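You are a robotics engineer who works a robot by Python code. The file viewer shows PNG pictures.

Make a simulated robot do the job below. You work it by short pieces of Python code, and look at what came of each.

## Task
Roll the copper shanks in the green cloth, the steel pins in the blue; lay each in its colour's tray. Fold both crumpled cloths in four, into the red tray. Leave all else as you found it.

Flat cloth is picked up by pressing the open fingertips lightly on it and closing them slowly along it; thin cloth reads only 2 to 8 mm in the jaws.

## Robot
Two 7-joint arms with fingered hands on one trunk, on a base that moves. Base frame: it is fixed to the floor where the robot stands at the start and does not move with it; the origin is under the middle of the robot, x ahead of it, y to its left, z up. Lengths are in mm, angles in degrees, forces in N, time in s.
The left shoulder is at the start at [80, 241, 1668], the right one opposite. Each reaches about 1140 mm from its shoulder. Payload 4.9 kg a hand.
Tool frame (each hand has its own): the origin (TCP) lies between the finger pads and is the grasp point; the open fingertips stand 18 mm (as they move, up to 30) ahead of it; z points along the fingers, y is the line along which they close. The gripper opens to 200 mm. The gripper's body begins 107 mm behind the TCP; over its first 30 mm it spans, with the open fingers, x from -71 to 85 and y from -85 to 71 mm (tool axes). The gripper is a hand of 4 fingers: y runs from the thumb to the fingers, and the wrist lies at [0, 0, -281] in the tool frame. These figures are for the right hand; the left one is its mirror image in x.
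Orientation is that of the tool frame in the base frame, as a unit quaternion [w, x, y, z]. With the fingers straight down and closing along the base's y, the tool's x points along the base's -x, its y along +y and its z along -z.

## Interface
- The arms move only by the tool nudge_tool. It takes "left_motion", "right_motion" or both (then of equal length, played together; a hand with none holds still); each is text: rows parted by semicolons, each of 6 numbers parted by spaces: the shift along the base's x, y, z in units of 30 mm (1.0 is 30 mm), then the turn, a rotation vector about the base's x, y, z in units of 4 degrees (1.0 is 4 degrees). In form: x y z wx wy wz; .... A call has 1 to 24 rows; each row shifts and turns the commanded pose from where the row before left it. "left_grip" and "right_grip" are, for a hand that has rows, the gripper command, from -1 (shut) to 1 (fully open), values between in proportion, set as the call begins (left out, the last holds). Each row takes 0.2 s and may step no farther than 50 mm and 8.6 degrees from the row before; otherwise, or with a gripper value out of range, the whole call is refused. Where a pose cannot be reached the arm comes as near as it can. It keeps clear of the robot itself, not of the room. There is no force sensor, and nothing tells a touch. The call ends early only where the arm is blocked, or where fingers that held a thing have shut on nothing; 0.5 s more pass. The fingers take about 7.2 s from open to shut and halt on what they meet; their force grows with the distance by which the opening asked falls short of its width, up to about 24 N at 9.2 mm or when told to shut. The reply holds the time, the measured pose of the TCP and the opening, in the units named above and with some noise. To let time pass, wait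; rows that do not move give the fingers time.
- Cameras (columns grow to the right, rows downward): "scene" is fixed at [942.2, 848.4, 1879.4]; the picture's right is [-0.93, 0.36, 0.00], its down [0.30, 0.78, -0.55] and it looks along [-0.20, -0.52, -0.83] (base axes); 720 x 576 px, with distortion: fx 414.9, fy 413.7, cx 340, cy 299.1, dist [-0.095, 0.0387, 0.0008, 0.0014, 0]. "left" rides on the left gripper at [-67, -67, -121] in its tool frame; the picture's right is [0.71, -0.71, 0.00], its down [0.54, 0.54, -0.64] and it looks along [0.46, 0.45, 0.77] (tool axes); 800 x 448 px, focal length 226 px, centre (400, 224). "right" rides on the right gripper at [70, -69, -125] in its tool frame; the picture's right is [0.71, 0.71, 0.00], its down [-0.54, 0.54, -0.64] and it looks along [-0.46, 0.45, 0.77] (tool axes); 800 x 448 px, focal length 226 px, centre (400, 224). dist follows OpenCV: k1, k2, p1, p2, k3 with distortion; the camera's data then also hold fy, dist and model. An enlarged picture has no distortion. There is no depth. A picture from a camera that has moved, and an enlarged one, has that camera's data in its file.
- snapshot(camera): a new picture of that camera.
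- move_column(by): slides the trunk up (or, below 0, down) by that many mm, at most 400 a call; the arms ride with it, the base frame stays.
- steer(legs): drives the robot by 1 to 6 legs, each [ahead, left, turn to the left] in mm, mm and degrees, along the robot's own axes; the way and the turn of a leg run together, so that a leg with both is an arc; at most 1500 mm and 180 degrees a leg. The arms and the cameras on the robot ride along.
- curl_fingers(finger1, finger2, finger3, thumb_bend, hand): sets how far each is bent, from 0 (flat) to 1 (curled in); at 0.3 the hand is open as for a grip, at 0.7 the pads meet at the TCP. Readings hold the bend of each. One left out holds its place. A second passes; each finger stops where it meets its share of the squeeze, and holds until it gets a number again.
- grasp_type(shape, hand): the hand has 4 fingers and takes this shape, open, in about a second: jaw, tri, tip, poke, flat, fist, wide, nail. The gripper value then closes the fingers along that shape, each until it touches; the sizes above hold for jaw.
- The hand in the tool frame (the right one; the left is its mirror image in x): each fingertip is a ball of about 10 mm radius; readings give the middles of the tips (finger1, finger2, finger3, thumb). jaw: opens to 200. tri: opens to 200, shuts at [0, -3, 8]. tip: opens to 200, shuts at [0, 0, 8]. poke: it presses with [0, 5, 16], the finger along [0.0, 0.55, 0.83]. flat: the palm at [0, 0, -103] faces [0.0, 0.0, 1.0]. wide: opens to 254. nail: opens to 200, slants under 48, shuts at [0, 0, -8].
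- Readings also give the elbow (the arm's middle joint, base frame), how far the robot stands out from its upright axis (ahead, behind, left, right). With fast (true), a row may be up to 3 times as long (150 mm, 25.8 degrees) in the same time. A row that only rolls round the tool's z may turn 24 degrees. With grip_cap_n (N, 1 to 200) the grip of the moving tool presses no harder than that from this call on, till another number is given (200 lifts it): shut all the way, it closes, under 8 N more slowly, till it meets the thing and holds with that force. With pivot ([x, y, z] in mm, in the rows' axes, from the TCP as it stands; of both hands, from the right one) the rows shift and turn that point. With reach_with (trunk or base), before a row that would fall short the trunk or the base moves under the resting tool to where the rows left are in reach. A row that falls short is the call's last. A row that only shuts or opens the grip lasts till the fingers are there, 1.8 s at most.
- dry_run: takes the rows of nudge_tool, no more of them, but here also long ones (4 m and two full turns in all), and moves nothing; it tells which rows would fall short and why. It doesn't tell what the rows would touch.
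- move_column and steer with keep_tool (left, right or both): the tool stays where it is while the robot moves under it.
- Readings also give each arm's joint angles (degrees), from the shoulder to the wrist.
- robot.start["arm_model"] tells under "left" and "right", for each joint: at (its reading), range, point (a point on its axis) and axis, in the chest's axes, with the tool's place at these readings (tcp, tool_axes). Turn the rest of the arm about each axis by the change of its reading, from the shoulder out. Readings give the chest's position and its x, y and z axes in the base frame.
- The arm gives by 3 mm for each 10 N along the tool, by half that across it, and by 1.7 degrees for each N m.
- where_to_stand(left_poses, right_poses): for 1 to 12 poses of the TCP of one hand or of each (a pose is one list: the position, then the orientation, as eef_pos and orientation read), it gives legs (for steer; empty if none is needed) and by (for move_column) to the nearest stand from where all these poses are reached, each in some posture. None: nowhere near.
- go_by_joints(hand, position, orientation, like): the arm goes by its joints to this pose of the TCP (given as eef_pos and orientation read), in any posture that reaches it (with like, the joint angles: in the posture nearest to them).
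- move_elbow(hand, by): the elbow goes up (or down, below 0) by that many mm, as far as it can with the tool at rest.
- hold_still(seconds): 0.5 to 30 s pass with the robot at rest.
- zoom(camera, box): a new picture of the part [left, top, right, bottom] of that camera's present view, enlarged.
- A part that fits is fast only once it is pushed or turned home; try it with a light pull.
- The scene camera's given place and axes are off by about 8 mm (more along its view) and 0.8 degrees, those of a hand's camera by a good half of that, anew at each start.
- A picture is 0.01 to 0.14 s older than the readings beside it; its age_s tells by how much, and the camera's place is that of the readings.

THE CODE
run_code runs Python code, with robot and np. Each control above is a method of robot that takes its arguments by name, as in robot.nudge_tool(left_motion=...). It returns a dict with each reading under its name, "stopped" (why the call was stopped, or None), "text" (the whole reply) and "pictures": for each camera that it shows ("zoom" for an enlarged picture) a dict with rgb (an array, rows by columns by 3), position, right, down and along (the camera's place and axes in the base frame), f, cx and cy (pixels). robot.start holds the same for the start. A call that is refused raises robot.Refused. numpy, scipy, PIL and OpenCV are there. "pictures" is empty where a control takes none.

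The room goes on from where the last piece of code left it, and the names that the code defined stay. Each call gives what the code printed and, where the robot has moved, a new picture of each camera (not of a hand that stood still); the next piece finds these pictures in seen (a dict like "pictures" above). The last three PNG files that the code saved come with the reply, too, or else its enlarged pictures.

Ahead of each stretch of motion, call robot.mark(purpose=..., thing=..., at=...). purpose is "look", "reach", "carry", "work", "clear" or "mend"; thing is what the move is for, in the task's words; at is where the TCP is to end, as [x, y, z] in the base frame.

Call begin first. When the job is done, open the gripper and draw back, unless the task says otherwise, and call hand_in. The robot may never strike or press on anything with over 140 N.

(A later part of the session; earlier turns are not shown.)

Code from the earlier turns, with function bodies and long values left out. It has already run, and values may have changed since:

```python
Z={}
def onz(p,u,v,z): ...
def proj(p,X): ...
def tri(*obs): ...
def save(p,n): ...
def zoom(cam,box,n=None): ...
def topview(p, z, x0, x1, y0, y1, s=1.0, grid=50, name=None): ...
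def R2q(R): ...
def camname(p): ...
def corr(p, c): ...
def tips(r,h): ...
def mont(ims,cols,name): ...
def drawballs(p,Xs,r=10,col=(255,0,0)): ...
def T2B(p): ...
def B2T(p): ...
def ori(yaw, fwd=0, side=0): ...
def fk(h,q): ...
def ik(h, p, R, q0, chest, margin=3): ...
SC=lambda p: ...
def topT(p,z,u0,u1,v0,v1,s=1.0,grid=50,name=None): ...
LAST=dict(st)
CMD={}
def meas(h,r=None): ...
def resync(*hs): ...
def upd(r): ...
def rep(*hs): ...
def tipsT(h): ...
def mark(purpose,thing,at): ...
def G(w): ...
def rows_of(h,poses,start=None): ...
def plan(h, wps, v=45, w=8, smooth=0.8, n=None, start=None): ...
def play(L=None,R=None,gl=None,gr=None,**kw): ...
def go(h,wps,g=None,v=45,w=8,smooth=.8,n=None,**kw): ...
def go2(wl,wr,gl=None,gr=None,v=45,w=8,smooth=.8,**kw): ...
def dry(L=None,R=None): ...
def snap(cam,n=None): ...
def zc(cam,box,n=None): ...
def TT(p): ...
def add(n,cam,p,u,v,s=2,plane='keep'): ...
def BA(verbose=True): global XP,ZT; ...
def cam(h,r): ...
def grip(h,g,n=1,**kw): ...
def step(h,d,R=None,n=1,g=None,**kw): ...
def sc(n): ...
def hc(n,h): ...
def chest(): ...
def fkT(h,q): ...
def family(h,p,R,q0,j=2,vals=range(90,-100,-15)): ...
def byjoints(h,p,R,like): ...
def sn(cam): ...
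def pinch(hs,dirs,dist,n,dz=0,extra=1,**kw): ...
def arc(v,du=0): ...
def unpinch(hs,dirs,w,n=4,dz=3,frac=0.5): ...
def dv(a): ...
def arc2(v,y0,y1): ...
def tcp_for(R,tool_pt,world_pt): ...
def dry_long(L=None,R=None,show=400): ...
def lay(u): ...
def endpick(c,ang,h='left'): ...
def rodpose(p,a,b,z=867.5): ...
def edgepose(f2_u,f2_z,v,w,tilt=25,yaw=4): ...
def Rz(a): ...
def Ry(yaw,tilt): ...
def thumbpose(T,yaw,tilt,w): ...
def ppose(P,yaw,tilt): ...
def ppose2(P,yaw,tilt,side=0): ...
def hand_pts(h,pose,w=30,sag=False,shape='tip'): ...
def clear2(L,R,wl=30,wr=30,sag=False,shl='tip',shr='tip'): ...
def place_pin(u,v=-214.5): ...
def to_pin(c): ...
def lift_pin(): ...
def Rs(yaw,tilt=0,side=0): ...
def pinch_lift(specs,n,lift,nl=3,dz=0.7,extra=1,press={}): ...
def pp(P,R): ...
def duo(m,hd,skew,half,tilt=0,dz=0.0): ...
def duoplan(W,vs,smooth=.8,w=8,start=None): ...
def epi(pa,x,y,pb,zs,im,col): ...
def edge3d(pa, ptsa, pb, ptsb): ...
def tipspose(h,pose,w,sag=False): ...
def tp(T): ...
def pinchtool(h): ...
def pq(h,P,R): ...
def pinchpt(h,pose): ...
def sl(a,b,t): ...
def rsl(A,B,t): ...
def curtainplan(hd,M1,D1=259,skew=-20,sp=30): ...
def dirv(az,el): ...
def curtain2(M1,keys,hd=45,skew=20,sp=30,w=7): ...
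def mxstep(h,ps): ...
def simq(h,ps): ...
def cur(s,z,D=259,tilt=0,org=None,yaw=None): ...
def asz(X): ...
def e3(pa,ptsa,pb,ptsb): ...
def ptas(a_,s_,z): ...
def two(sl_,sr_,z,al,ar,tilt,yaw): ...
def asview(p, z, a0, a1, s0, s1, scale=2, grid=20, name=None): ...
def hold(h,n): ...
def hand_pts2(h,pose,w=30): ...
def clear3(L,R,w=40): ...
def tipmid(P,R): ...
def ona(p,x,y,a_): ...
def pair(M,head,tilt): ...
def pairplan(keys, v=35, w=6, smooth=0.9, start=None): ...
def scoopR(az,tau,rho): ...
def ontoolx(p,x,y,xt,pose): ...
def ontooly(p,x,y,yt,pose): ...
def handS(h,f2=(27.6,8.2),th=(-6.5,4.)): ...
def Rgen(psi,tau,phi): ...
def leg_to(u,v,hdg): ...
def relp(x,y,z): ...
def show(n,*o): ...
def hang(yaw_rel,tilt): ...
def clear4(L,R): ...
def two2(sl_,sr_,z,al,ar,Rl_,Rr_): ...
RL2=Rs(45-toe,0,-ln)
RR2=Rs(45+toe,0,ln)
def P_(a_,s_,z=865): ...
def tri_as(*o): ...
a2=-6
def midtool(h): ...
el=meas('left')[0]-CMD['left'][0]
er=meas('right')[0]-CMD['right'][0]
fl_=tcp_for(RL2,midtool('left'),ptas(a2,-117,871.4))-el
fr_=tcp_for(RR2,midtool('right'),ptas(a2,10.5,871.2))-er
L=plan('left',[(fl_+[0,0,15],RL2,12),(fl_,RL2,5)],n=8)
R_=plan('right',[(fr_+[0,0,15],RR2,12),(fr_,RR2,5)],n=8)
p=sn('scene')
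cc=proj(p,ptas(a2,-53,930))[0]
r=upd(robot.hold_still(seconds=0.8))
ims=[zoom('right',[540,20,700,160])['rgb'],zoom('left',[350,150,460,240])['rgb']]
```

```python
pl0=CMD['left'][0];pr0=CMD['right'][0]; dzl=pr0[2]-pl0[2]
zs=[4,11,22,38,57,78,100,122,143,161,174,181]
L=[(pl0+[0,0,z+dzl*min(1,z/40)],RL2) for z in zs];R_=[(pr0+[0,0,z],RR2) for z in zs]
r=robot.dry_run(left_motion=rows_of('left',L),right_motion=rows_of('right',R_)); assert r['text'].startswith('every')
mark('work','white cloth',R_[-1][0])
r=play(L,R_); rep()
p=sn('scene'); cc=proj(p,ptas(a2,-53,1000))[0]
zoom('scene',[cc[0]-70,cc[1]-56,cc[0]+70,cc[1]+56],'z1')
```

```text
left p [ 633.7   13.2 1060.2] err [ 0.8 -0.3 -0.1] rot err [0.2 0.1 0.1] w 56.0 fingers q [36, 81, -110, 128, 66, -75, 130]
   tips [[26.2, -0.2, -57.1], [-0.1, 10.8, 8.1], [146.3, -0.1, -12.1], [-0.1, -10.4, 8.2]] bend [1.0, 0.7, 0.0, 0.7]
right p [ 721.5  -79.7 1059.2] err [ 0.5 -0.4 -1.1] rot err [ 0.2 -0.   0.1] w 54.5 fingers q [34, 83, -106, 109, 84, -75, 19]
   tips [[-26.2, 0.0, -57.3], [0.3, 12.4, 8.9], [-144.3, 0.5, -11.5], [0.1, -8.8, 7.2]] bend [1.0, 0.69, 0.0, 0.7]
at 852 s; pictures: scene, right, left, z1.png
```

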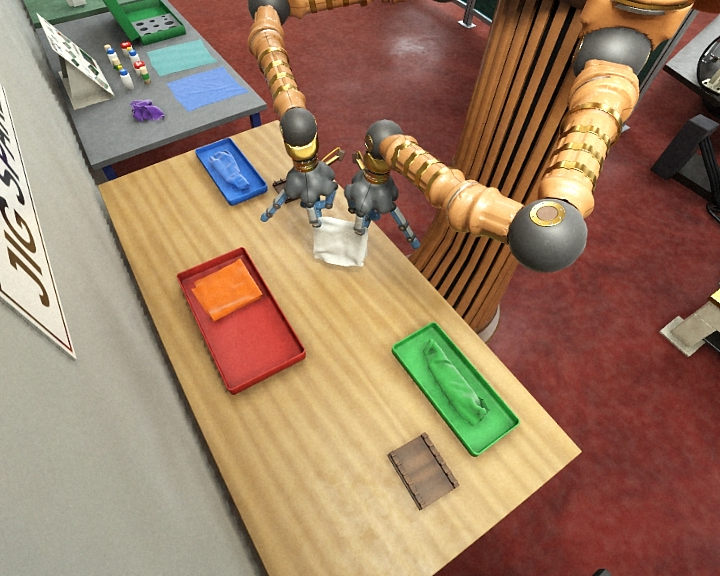

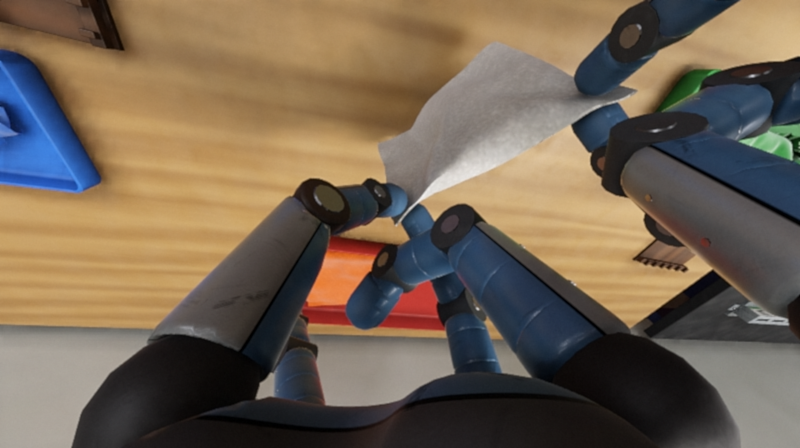

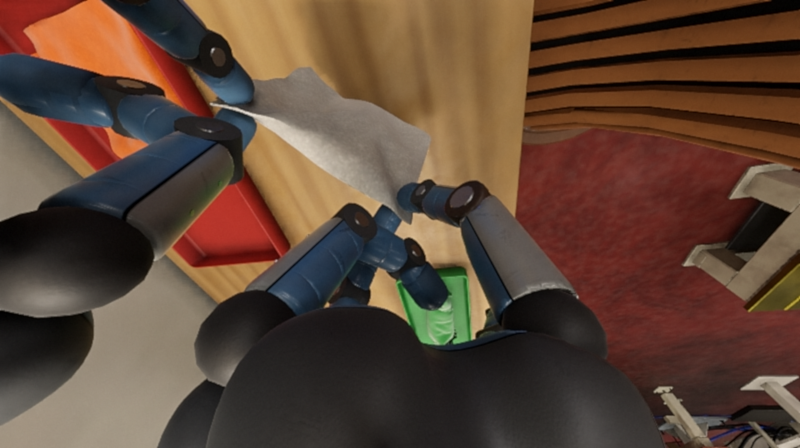

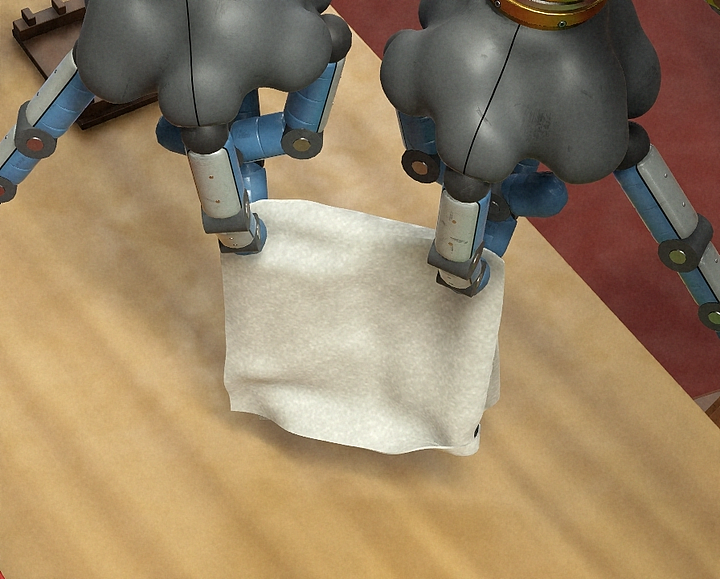

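```python
import time
s=sn('scene'); save(s,'s0.png')
rep()
for X in [(915,175,899),(1130,175,899),(904,-237,899),(1120,-243,899),(678,-33,1055),(678,-33,915)]:
    print(X,proj(s,X).round(1))
```

```text
left p [ 633.7   13.2 1060.2] err [ 0.8 -0.3 -0.1] rot err [0.2 0.1 0.1] w 56.0 fingers q [36, 81, -110, 128, 66, -75, 130]
   tips [[26.2, -0.2, -57.1], [-0.1, 10.8, 8.1], [146.3, -0.1, -12.1], [-0.1, -10.4, 8.2]] bend [1.0, 0.7, 0.0, 0.7]
right p [ 721.5  -79.7 1059.2] err [ 0.5 -0.4 -1.1] rot err [ 0.2 -0.   0.1] w 54.5 fingers q [34, 83, -106, 109, 84, -75, 19]
   tips [[-26.2, 0.0, -57.3], [0.3, 12.4, 8.9], [-144.3, 0.5, -11.5], [0.1, -8.8, 7.2]] bend [1.0, 0.69, 0.0, 0.7]
(915, 175, 899) [[304.6 350.4]]
(1130, 175, 899) [[228.7 391.2]]
(904, -237, 899) [[242.7 246.4]]
(1120, -243, 899) [[175.8 274.7]]
(678, -33, 1055) [[340.  223.5]]
(678, -33, 915) [[339.8 256.5]]
at 852 s; pictures: s0.png.png
```

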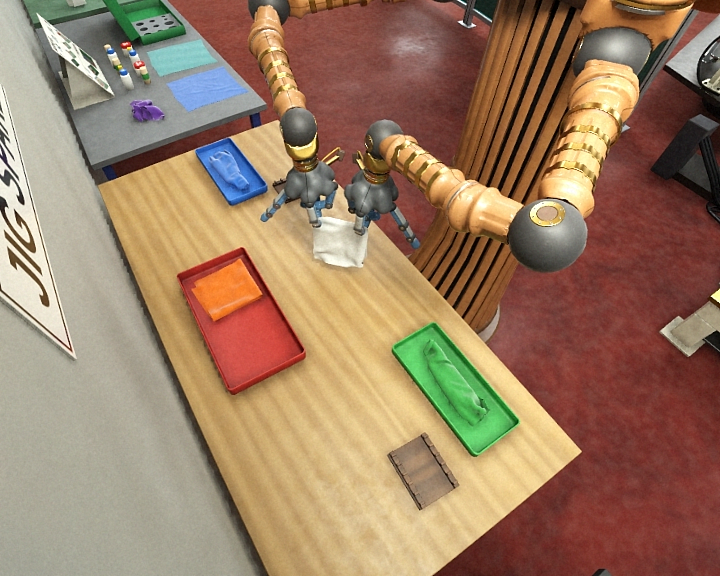

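```python
z1=zoom('scene',(290,190,400,278),'w_hang')
z2=zoom('scene',(160,235,330,400),'tray_now')
im=topview(sc('tray_now'),866,860,1200,-300,240,s=2,name='tray_top')
PT={h:pinchtool(h) for h in('left','right')}
PL0=pinchpt('left',CMD['left']);PR0=pinchpt('right',CMD['right']); Mp=(PL0+PR0)/2
rel={h:(Rz(-45)@(CMD[h][0]-Mp),Rz(-45)@CMD[h][1]) for h in('left','right')}
print(PL0,PR0,Mp,rel['left'][0],rel['right'][0])
```

```text
[ 633.56281473   12.78242641 1052.21241232] [ 720.99038555  -77.15729064 1052.32308983] [ 677.27660014  -32.18743212 1052.26775108] [ 0.90502643 63.75001937  8.03095155] [ -2.41806147 -64.16879113   8.03095155]
at 852 s; pictures: w_hang.png, tray_now.png, tray_top.png
```

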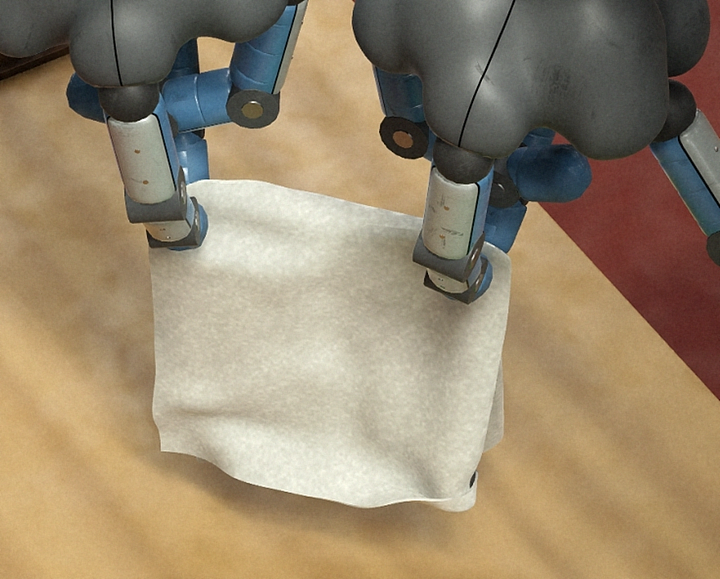

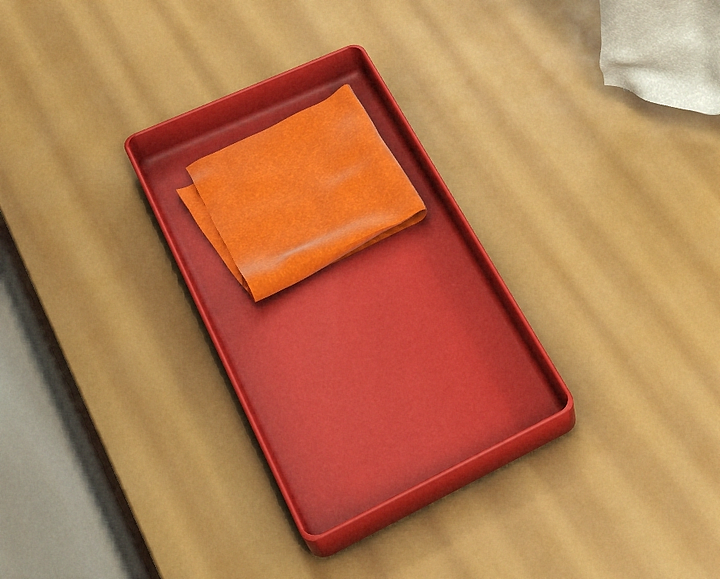

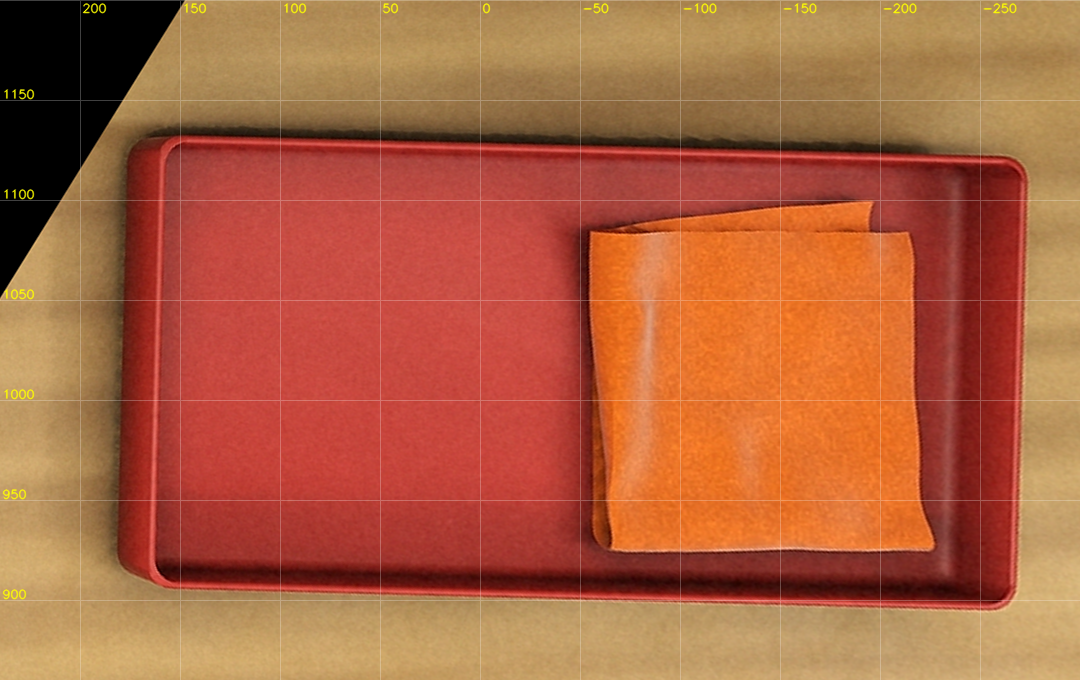

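```python
v=58
L1,R1=pairplan([((880,v-20,1074),15,18,34),((1090,v,1068),-1.5,34,32),((1165,v,1048),-1.5,41,18)],start=(Mp,45,0),smooth=1.1)
print(len(L1),mxstep('left',L1),mxstep('right',R1))
r=robot.dry_run(left_motion=rows_of('left',L1),right_motion=rows_of('right',R1));print(r['text'][:700])
L2,R2=pairplan([((1163,v,1020),-1.5,40,16),((1109,v,990),-1.5,34,20),((1047,v,952),-1.5,25,20),((1004,v,917),-1.5,16,17),((978,v,897),-1.5,12,10),((958,v,897),-1.5,0,7)],start=((1165,v,1048),-1.5,41))
print(len(L2))
def rimpts():
    C=np.array([(915,175,899),(1130,175,899),(1120,-243,899),(904,-237,899)],float)
    return np.concatenate([np.linspace(C[i],C[(i+1)%4],120) for i in range(4)])
RP=rimpts()
for nm,(LL,RR_) in dict(a=(L1,R1),b=(L2,R2)).items():
    for i,(l,r_) in enumerate(zip(LL,RR_)):
        out=[]
        for h,ps in(('left',l),('right',r_)):
            P,rad=hand_pts2(h,ps,w=2)
            d=(np.linalg.norm(P[:,None]-RP[None],axis=2).min(1)-rad).min()
            out+= [round(d),round((P[:,2]-rad).min()),round((P[:,0]+rad).max())]
        print(nm,i,((pinchpt('left',l)+pinchpt('right',r_))/2).round(0),out)
```

```text
20 (np.float64(37.6), np.float64(5.3)) (np.float64(28.1), np.float64(5.3))
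every row is in reach
left fingertips at the last pose, as now bent (base frame): [[1080.0, 378.0, 1099.0], [1129.0, 351.0, 1055.0], [1115.0, 497.0, 1071.0], [1112.0, 353.0, 1041.0]]
right fingertips at the last pose, as now bent (base frame): [[1111.0, 189.0, 1097.0], [1149.0, 231.0, 1052.0], [1185.0, 90.0, 1068.0], [1133.0, 223.0, 1040.0]]
20
a 0 [ 689.  -28. 1054.] [286, 1041, 706, 156, 1042, 864]
a 1 [ 709.  -21. 1056.] [269, 1043, 724, 157, 1044, 876]
a 2 [ 736.  -12. 1059.] [245, 1045, 754, 159, 1047, 893]
a 3 [ 767.   -1. 1062.] [222, 1047, 788, 162, 1049, 911]
a 4 [ 798.    9. 1065.] [201, 1050, 822, 167, 1052, 928]
a 5 [ 829.   20. 1068.] [185, 1053, 856, 167, 1054, 945]
a 6 [ 860.   29. 1071.] [173, 1056, 890, 162, 1056, 962]
a 7 [ 891.   37. 1072.] [164, 1057, 922, 158, 1057, 980]
a 8 [ 922.   41. 1073.] [158, 1056, 954, 158, 1056, 1001]
a 9 [ 953.   45. 1072.] [158, 1055, 985, 161, 1055, 1022]
a 10 [ 984.   48. 1071.] [163, 1054, 1015, 169, 1054, 1044]
a 11 [1015.   51. 1070.] [164, 1053, 1046, 180, 1052, 1066]
a 12 [1045.   54. 1069.] [162, 1052, 1076, 175, 1051, 1087]
a 13 [1073.   56. 1067.] [160, 1050, 1109, 162, 1049, 1107]
a 14 [1096.   57. 1065.] [153, 1047, 1136, 151, 1045, 1126]
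a 15 [1116.   58. 1061.] [145, 1043, 1156, 144, 1041, 1143]
a 16 [1133.   58. 1057.] [139, 1038, 1173, 137, 1036, 1160]
a 17 [1148.   58. 1053.] [136, 1034, 1187, 134, 1032, 1174]
a 18 [1158.   58. 1050.] [134, 1031, 1197, 132, 1029, 1184]
a 19 [1165.   58. 1048.] [134, 1029, 1204, 131, 1027, 1190]
b 0 [1164.   58. 1042.] [127, 1023, 1203, 125, 1021, 1190]
b 1 [1162.   58. 1031.] [116, 1012, 1201, 114, 1010, 1188]
b 2 [1154.   58. 1018.] [103, 1000, 1194, 100, 998, 1180]
b 3 [1140.   58. 1008.] [91, 990, 1180, 89, 988, 1167]
b 4 [1123.   58.  998.] [82, 980, 1164, 80, 978, 1151]
b 5 [1106.   58.  988.] [77, 971, 1148, 76, 969, 1134]
b 6 [1090.   58.  978.] [75, 961, 1132, 75, 959, 1118]
b 7 [1073.   58.  968.] [70, 951, 1116, 75, 949, 1104]
b 8 [1057.   58.  957.] [63, 941, 1101, 76, 940, 1090]
b 9 [1042.   58.  947.] [56, 931, 1086, 76, 930, 1079]
b 10 [1028.   58.  937.] [50, 921, 1074, 69, 920, 1068]
b 11 [1015.   58.  926.] [45, 911, 1065, 57, 910, 1059]
b 12 [1004.   58.  917.] [42, 903, 1056, 47, 902, 1050]
b 13 [995.  58. 910.] [39, 896, 1049, 38, 895, 1043]
b 14 [987.  58. 904.] [33, 890, 1042, 30, 889, 1036]
b 15 [980.  58. 900.] [26, 886, 1037, 24, 885, 1031]
b 16 [972.  58. 898.] [22, 884, 1033, 19, 884, 1027]
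b 17 [966.  58. 897.] [19, 884, 1030, 17, 884, 1024]
b 18 [961.  58. 897.] [18, 885, 1032, 16, 885, 1024]
b 19 [958.  58. 897.] [17, 885, 1033, 14, 885, 1026]
at 852 s; pictures: scene
```

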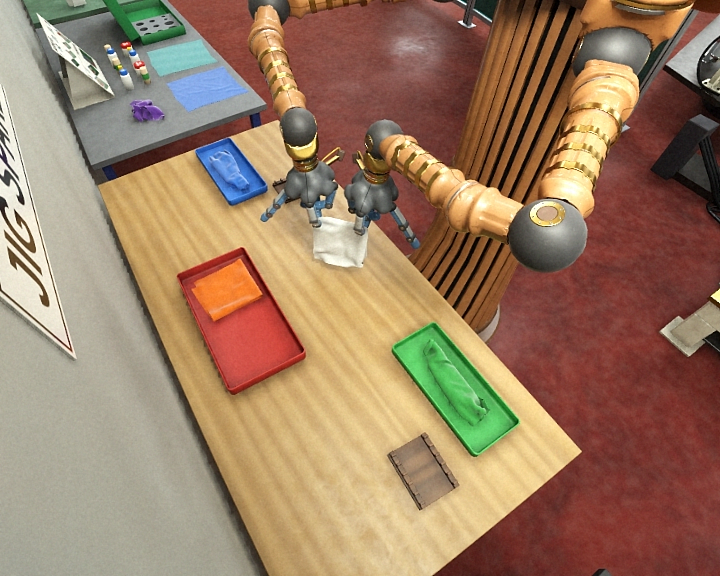

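```python
mark('carry','folded white cloth to the red tray',(958,v,905))
play(L1,R1); rep()
z1=zoom('scene',(150,270,300,400),'w_far')
```

```text
left p [1163.4  121.1 1054.1] err [ 1.3 -0.7 -0.6] rot err [-0.2  0.1  0.1] w 55.3 fingers q [23, 82, -111, 60, 62, -34, 43]
   tips [[26.2, -0.2, -57.1], [1.2, 10.9, 9.3], [146.3, -0.1, -12.1], [-0.4, -10.0, 7.0]] bend [1.0, 0.69, 0.0, 0.7]
right p [1157.9   -6.4 1050.7] err [ 1.6 -0.4 -1.8] rot err [-0.  -0.1 -0. ] w 54.1 fingers q [8, 75, -98, 50, 50, -45, 49]
   tips [[-26.2, 0.0, -57.3], [0.7, 12.7, 8.5], [-144.3, 0.5, -11.5], [-0.1, -8.3, 6.5]] bend [1.0, 0.68, 0.0, 0.7]
at 857 s; pictures: scene, right, left, w_far.png
```

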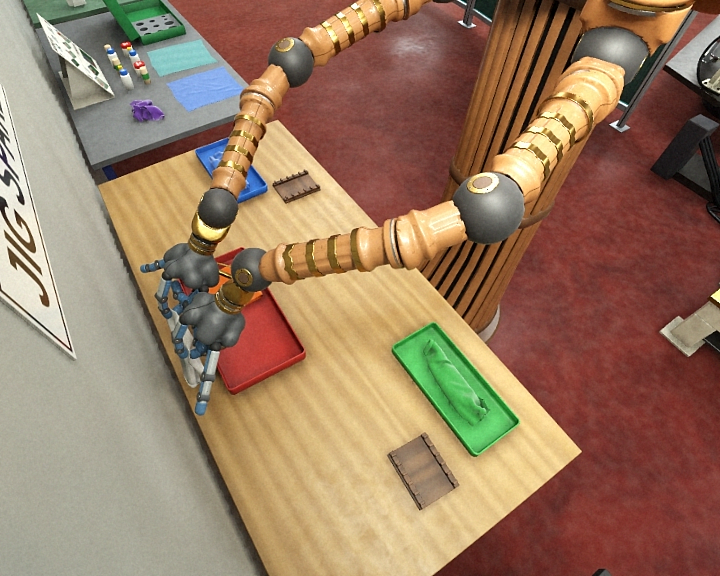

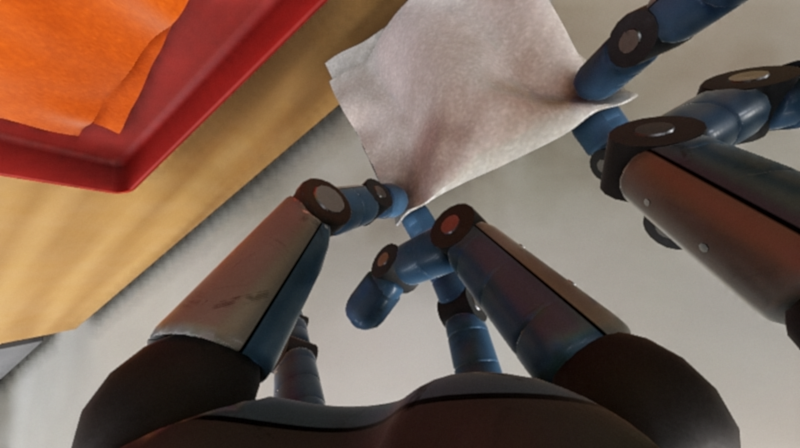

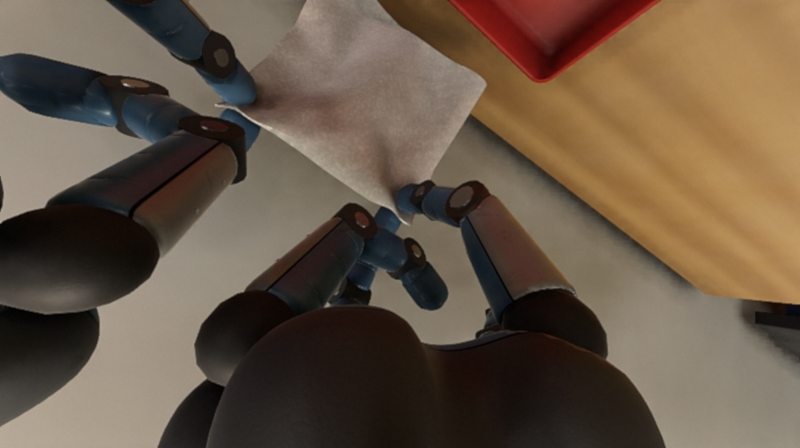

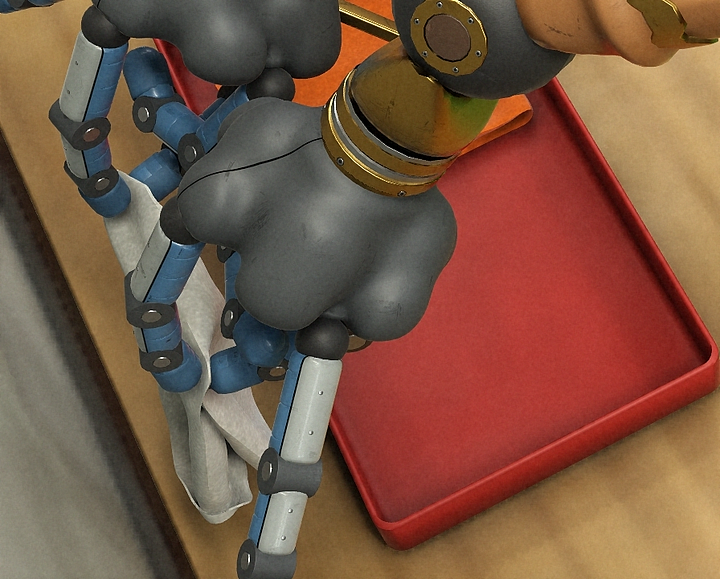

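```python
Z['l1']=seen['left'];Z['r1']=seen['right']
l=hc('l1','left');r_=hc('r1','right');s=sc('w_far')
for z in (905,915,925,935):
    print(z,'L corner',onz(l,487,82,z).round(0),'R corner',onz(r_,326,63,z).round(0),onz(r_,329,80,z).round(0),'scene',onz(s,272,455,z).round(0),onz(s,215,522,z).round(0),onz(s,250,503,z).round(0))
print(onz(l,541,82,899),onz(r_,128,190,899))
r=robot.dry_run(left_motion=rows_of('left',L2),right_motion=rows_of('right',R2));print(r['text'][:300])
```

```text
905 L corner [1154.  138.  905.] R corner [1154.   -6.  905.] [1166.  -14.  905.] scene [1164.  101.  905.] [1206.  122.  905.] [1185.  122.  905.]
915 L corner [1147.  135.  915.] R corner [1147.   -4.  915.] [1159.  -12.  915.] scene [1163.  107.  915.] [1205.  128.  915.] [1184.  127.  915.]
925 L corner [1139.  133.  925.] R corner [1140.   -2.  925.] [1151.   -9.  925.] scene [1163.  112.  925.] [1204.  133.  925.] [1183.  133.  925.]
935 L corner [1132.  130.  935.] R corner [1133.    0.  935.] [1143.   -7.  935.] scene [1162.  118.  935.] [1203.  138.  935.] [1182.  138.  935.]
[1128.83945597  173.34523129  899.        ] [1117.63327508 -232.52299717  899.        ]
every row is in reach
left fingertips at the last pose, as now bent (base frame): [[919.0, 344.0, 958.0], [929.0, 311.0, 895.0], [923.0, 458.0, 901.0], [908.0, 311.0, 898.0]]
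right fingertips at the last pose, as now bent (base frame): [[949.0, 154.0, 958.0], [948.0, 191.0, 895.0], [991.0, 50.0, 900
at 858 s; pictures: scene
```

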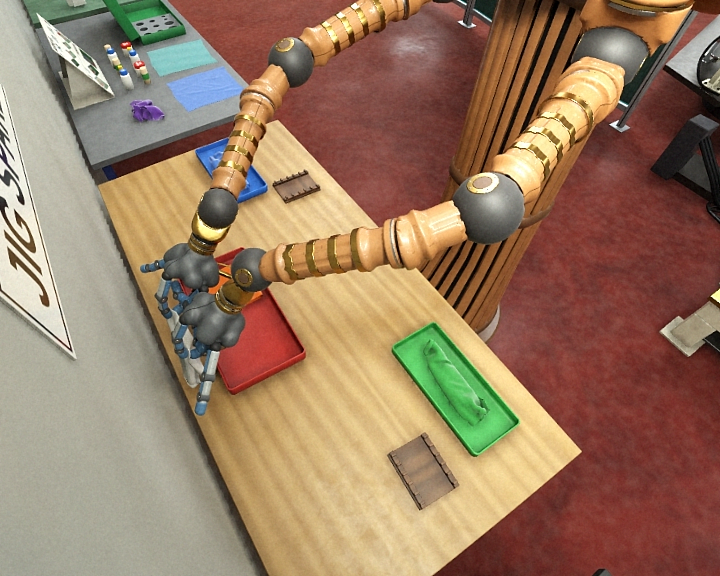

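```python
play(L2,R2); rep()
z1=zoom('scene',(180,270,330,400),'w_laid')
```

```text
left p [962.2 121.5 904.4] err [ 1.6 -0.2 -0.6] rot err [ 0.1  0.2 -0. ] w 55.3 fingers q [22, 73, -110, 54, 94, -62, 20]
   tips [[26.2, -0.2, -57.1], [1.2, 10.9, 9.3], [146.3, -0.1, -12.1], [-0.4, -10.0, 7.0]] bend [1.0, 0.69, 0.0, 0.7]
right p [955.5  -7.8 904.3] err [ 1.6 -1.7 -0.7] rot err [-0.1  0.1 -0.2] w 54.2 fingers q [6, 66, -92, 45, 80, -68, 29]
   tips [[-26.2, 0.0, -57.3], [0.7, 12.7, 8.5], [-144.3, 0.5, -11.5], [-0.1, -8.3, 6.5]] bend [1.0, 0.68, 0.0, 0.7]
at 863 s; pictures: scene, right, left, w_laid.png
```

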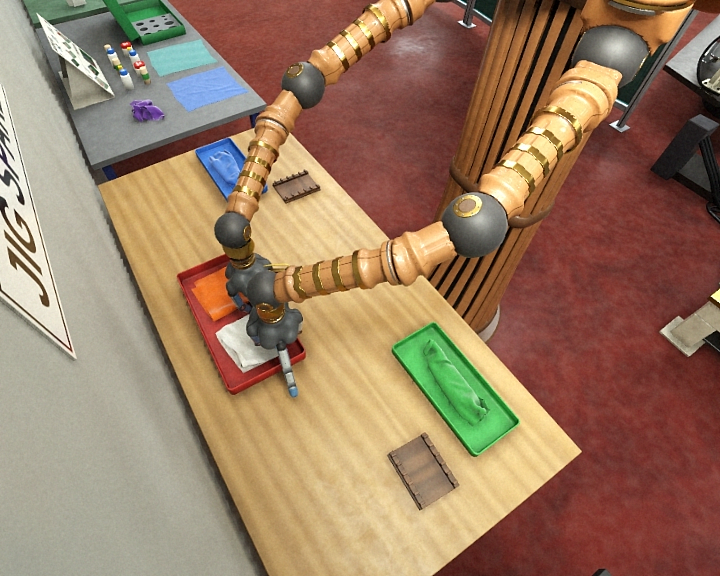

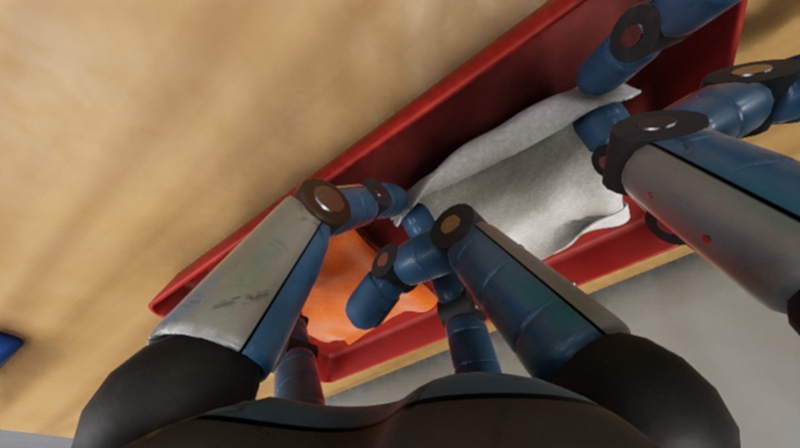

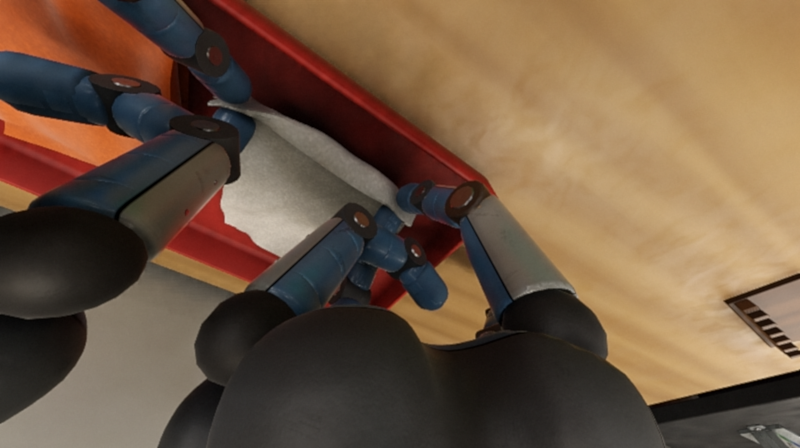

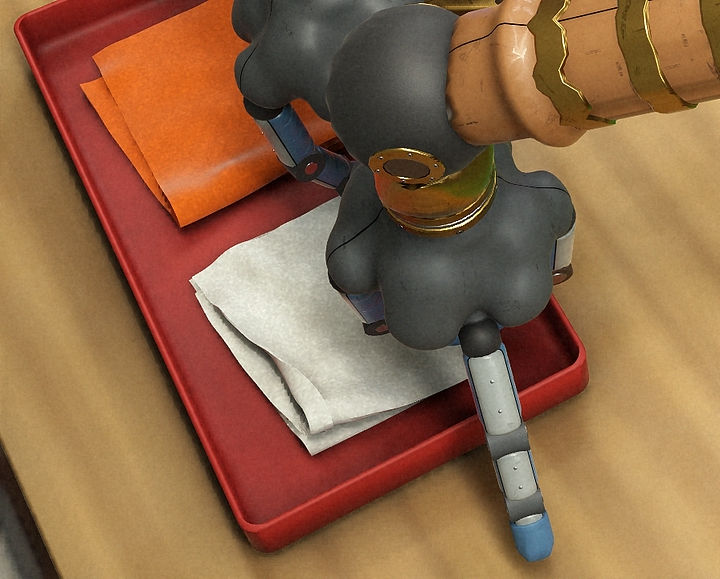

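```python
z1=zoom('scene',(205,305,285,385),'w_laid2')
im=topview(sc('w_laid2'),868,900,1160,-60,200,s=3,name='w_top')
```

```text
at 863 s; pictures: w_laid2.png, w_top.png
```

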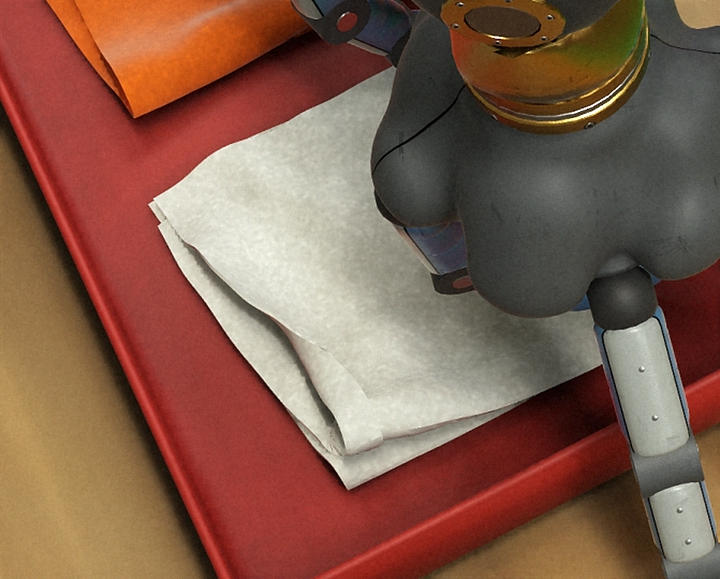

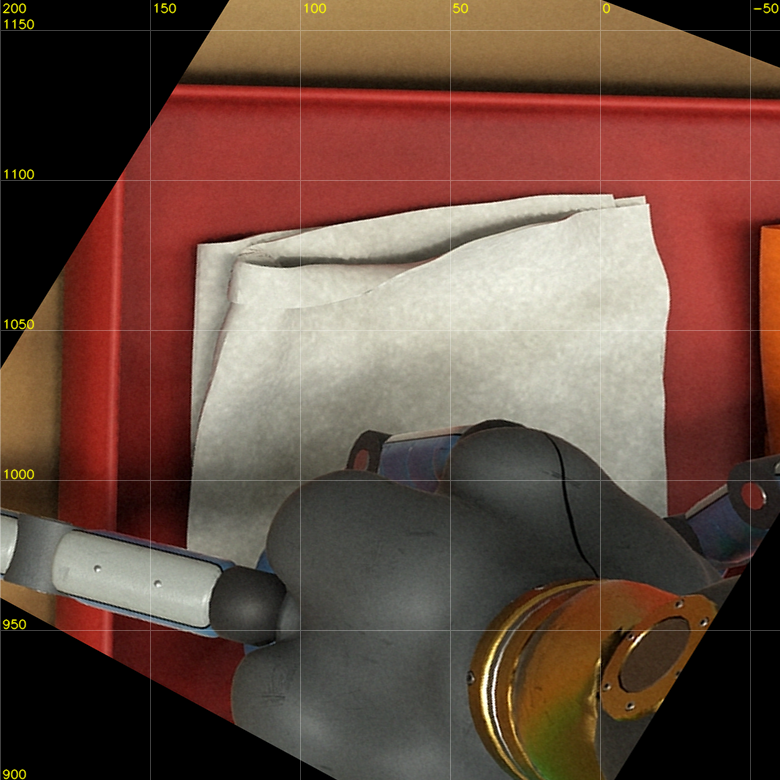

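```python
mark('clear','white cloth in the red tray',(912,v,1013))
upd(robot.curl_fingers(finger2=0.63,hand='right'))
upd(robot.curl_fingers(finger2=0.63,hand='left'))
rep()
save(snap('left'),'rl');save(snap('right'),'rr')
z1=zoom('scene',(180,270,330,400),'w_rel')
```

```text
left p [962.1 121.6 904.4] err [ 1.6 -0.1 -0.6] rot err [0.1 0.2 0.2] w 52.6 fingers q [22, 73, -110, 54, 94, -62, 20]
   tips [[26.2, -0.2, -57.1], [-0.8, 19.5, 8.6], [146.3, -0.1, -12.1], [-0.7, -5.6, 5.3]] bend [1.0, 0.66, 0.0, 0.7]
right p [955.4  -7.7 904.2] err [ 1.5 -1.6 -0.8] rot err [-0.1  0.1 -0.2] w 52.5 fingers q [6, 66, -92, 45, 80, -68, 29]
   tips [[-26.2, 0.0, -57.3], [0.1, 26.9, 7.9], [-144.3, 0.5, -11.5], [-0.1, -6.0, 4.3]] bend [1.0, 0.63, 0.0, 0.71]
at 866 s; pictures: scene, rl.png, rr.png, w_rel.png
```

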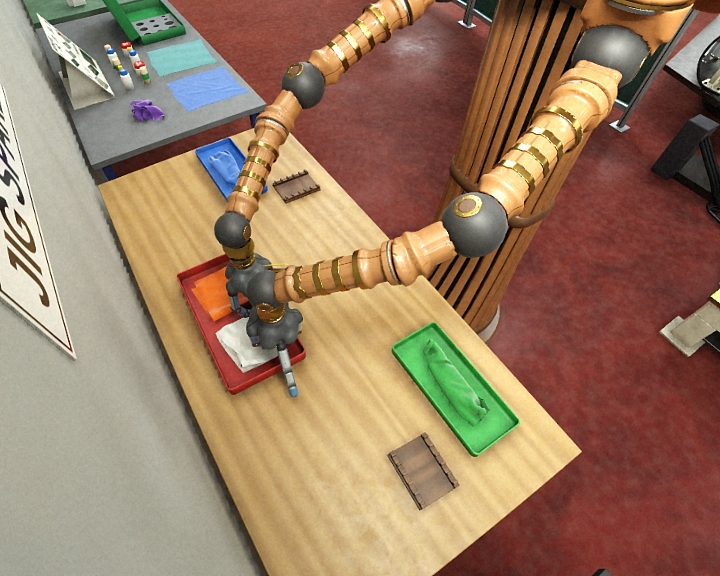

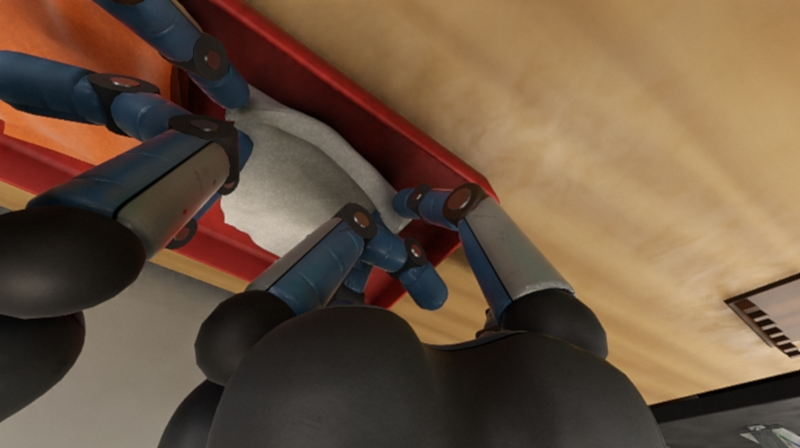

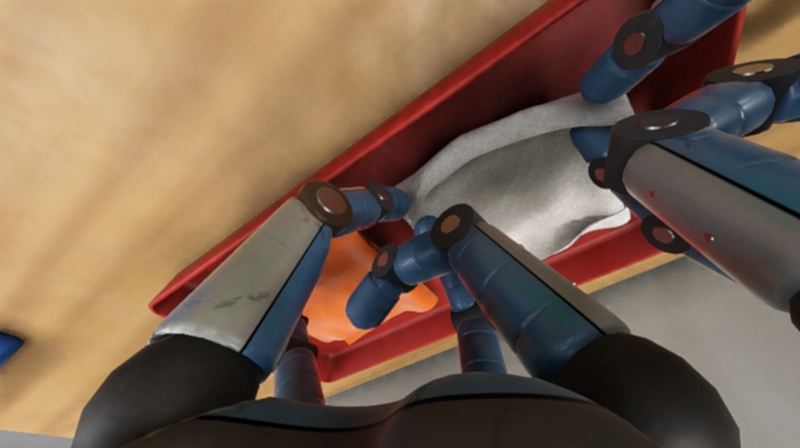

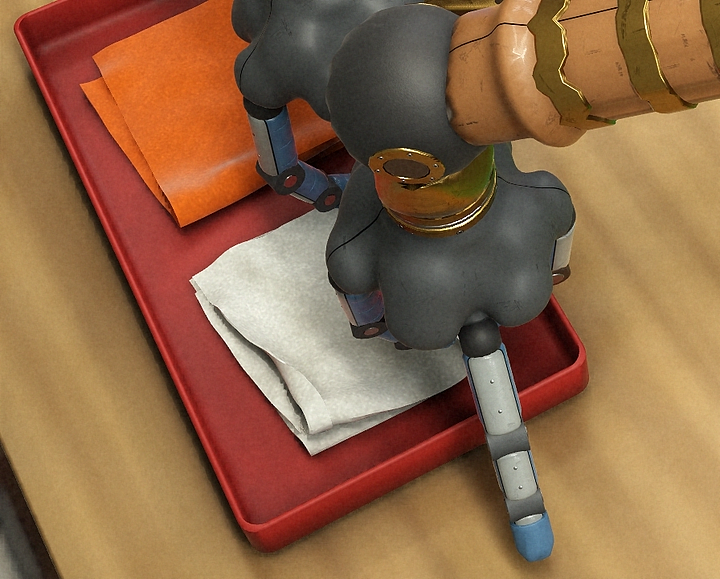

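```python
u=958
L3,R3=pairplan([((u-2,v,912),-1.5,0,8),((u-13,v,935),-1.5,0,16),((u-46,v,1005),-1.5,0,26)],start=((u,v,897),-1.5,0))
n=len(L3)
def spread(ps,dv):
    out=[]
    for p,Q in ps:
        f=np.clip((p[2]-930)/(1013-930),0,1); f=f*f*(3-2*f)
        out.append((p+np.array([0,dv*f,0]),Q))
    return out
L3=spread(L3,25);R3=spread(R3,-25)
print(n,mxstep('left',L3),mxstep('right',R3))
play(L3,R3);rep()
z1=zoom('scene',(180,270,330,400),'w_up')
```

```text
9 (np.float64(23.4), np.float64(0.0)) (np.float64(23.4), np.float64(0.0))
left p [ 916.4  146.7 1013. ] err [ 1.9 -0.  -0. ] rot err [0.1 0.2 0.2] w 52.5 fingers q [33, 84, -111, 78, 94, -65, 31]
   tips [[26.2, -0.2, -57.1], [0.1, 27.3, 7.9], [146.3, -0.1, -12.1], [-0.7, -5.6, 5.3]] bend [1.0, 0.63, 0.0, 0.7]
right p [ 908.9  -32.4 1012.4] err [ 1.  -1.4 -0.6] rot err [-0.1  0.1 -0.2] w 52.5 fingers q [20, 73, -95, 73, 80, -76, 43]
   tips [[-26.2, 0.0, -57.3], [0.1, 26.9, 7.9], [-144.3, 0.5, -11.5], [-0.1, -6.0, 4.3]] bend [1.0, 0.63, 0.0, 0.71]
at 868 s; pictures: scene, right, left, w_up.png
```

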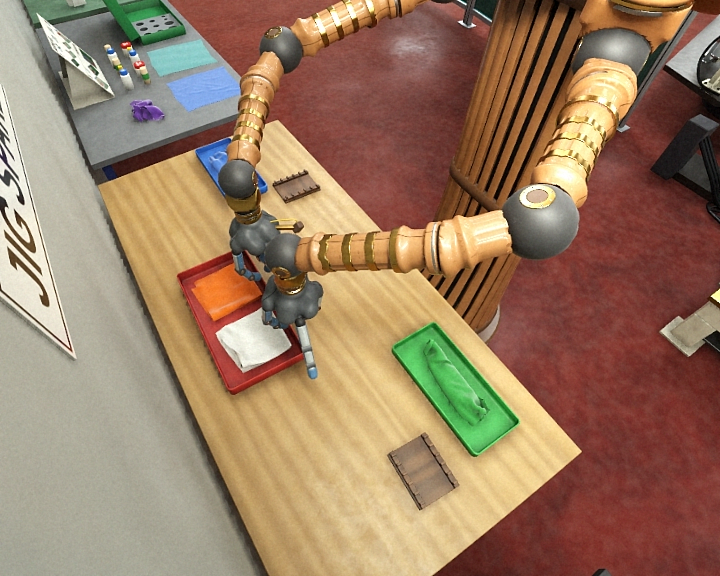

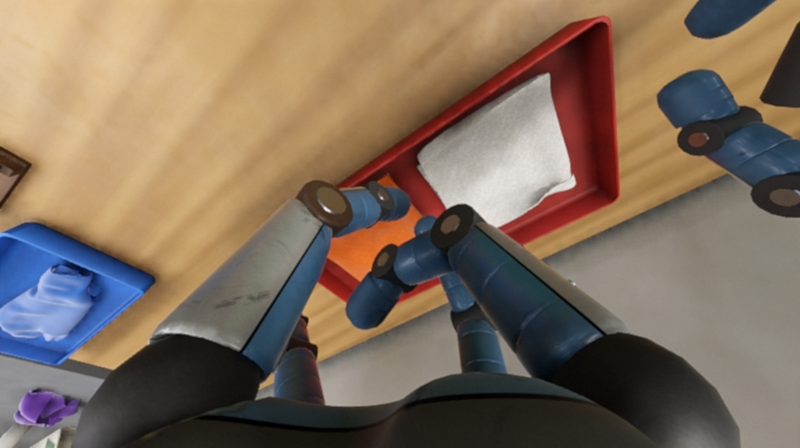

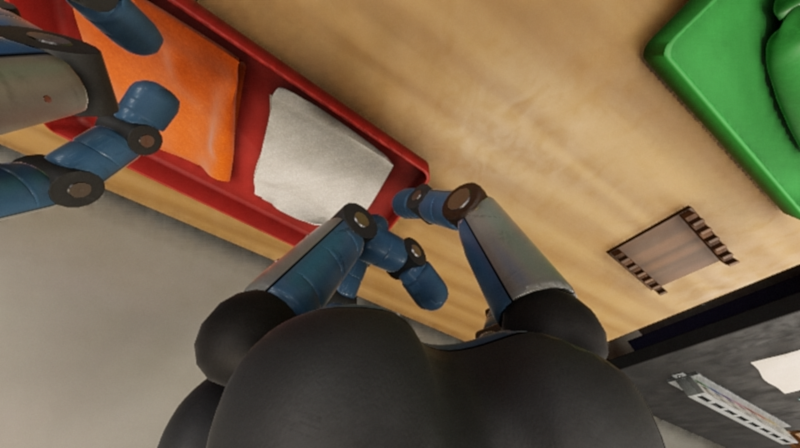

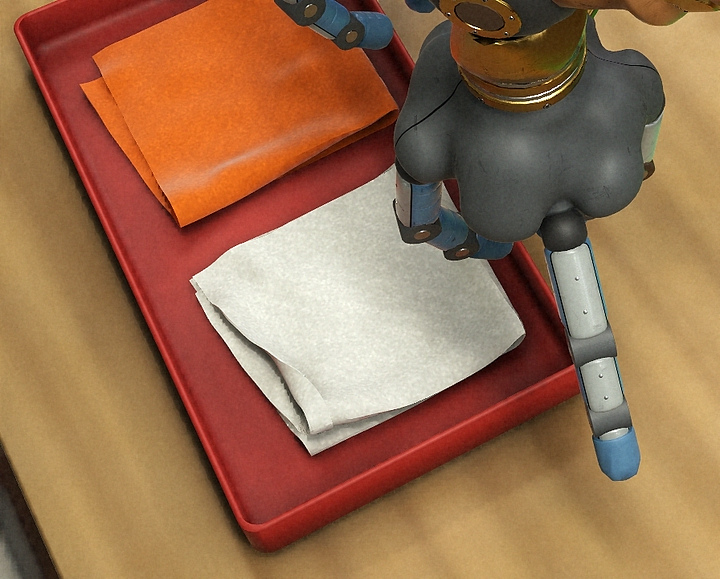

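```python
a=zoom('right',(390,40,630,260),'wz_r')
b=zoom('left',(220,60,440,240),'wz_l')
c=zoom('scene',(205,300,305,385),'wz_s')
```

```text
at 868 s; pictures: wz_r.png, wz_l.png, wz_s.png
```

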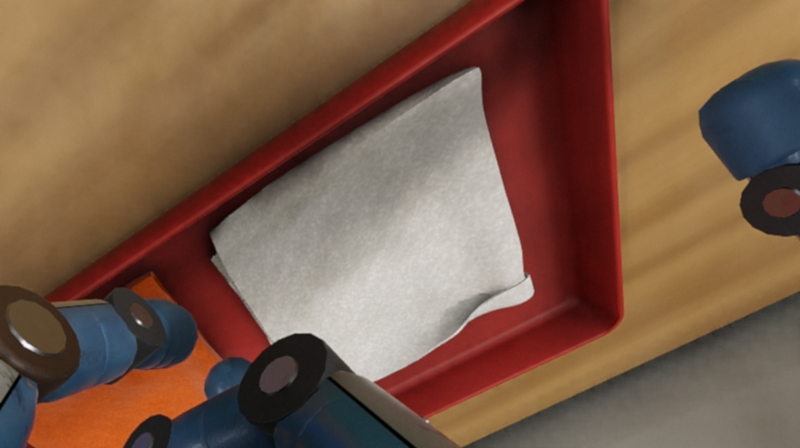

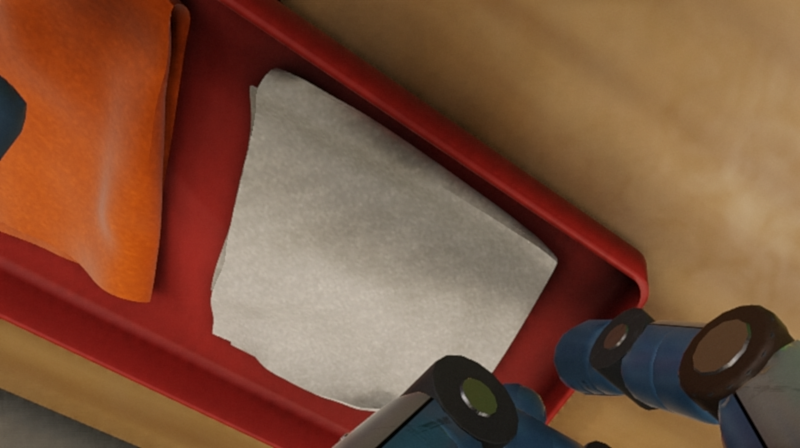

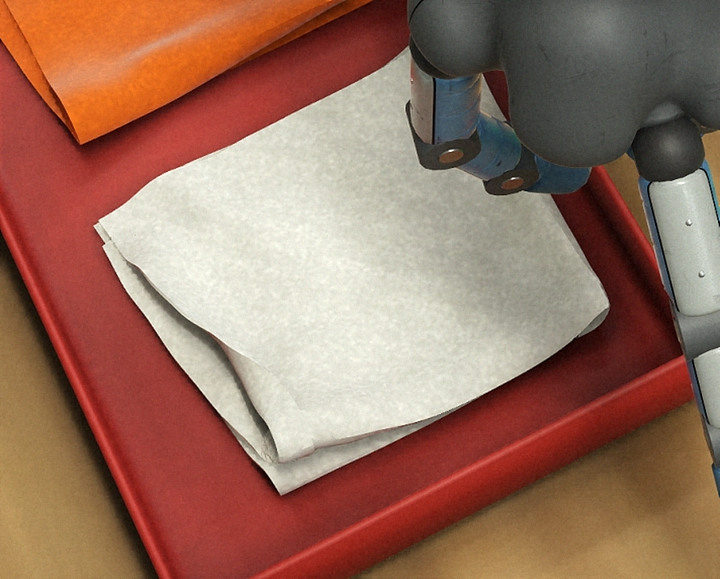

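```python
A=hc('wz_r','right');B=hc('wz_l','left');S=sc('wz_s')
print('near-left crease',tri((A,479,69),(B,557,262),(S,609,305)))
print('near-right crease',tri((A,211,235),(B,268,71)))
print('near-right lower',tri((A,212,257),(B,250,86)))
print('far-right',tri((B,214,334),(S,100,218)))
print('hem tip',tri((A,527,273),(S,316,446)))
print('hem fold',tri((A,533,297),(S,278,462)))
print('hem mid',tri((A,470,317),(S,253,358)))
im=topview(S,870,900,1160,-60,200,s=3,name='w_top2')
```

```text
near-left crease (array([935. , 137.3, 886. ]), [0.9, 1.0, 0.3])
near-right crease (array([928.6,  -9.9, 886.7]), [0.9, 0.9])
near-right lower (array([940. , -16.3, 884.7]), [0.3, 0.3])
far-right (array([1090.5,  -11.8,  873.7]), [1.0, 1.0])
hem tip (array([1059.2,  135.1,  892.5]), [0.1, 0.1])
hem fold (array([1075.1,  134.3,  895.7]), [1.0, 1.0])
hem mid (array([1063.5,   94.3,  900.2]), [1.8, 1.8])
at 868 s; pictures: w_top2.png
```

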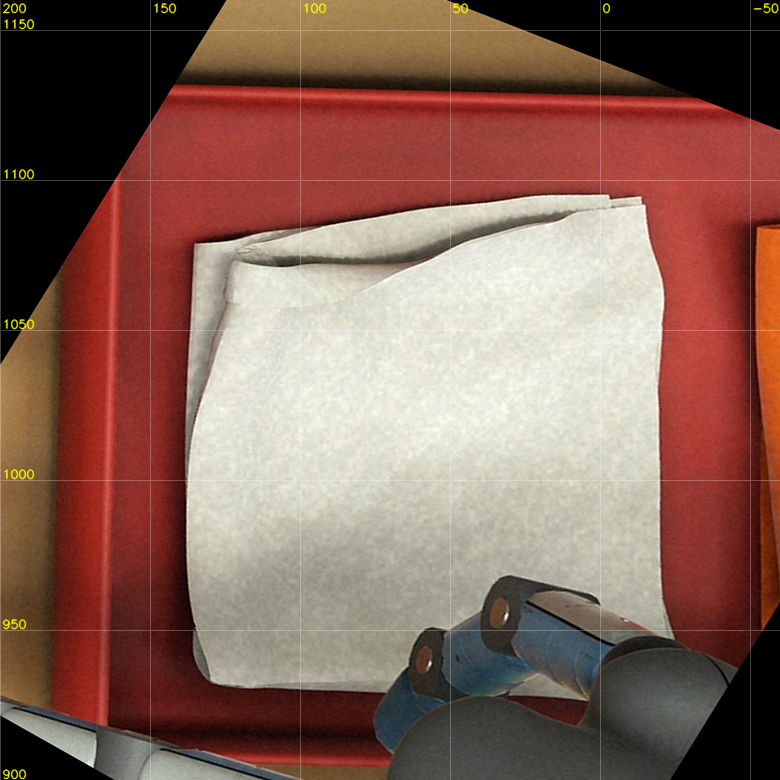

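```python
a=zoom('right',(505,150,605,215),'hem_r')
c=zoom('scene',(215,335,265,380),'hem_s')
def dens(P,n=200):
    P=np.array(P,float);t=np.r_[0,np.cumsum(np.linalg.norm(np.diff(P,axis=0),axis=1))];tt=np.linspace(0,t[-1],n)
    return np.stack([np.interp(tt,t,P[:,0]),np.interp(tt,t,P[:,1])],1)
ea=dens([(479,69),(483,110),(492,150),(503,190),(520,250),(525,280)])
for q in [(609,305),(570,340),(535,363),(500,385),(460,405),(420,421),(370,434),(325,444)]:
    best=min((tri((A,*e),(S,*q)) for e in ea),key=lambda t:t[1][0]); print(q,best)
```

```text
(609, 305) (array([935.4, 137.7, 886.6]), [0.1, 0.1])
(570, 340) (array([954.5, 139.6, 879.2]), [0.0, 0.0])
(535, 363) (array([970.6, 140.1, 877.1]), [0.1, 0.1])
(500, 385) (array([986.5, 140.8, 875.8]), [0.1, 0.1])
(460, 405) (array([1003.8,  140.7,  876.9]), [0.1, 0.1])
(420, 421) (array([1020.2,  140. ,  879.5]), [0.1, 0.1])
(370, 434) (array([1039.3,  137.7,  885.4]), [0.0, 0.0])
(325, 444) (array([1056.1,  134.9,  890.3]), [0.1, 0.1])
at 868 s; pictures: hem_r.png, hem_s.png
```

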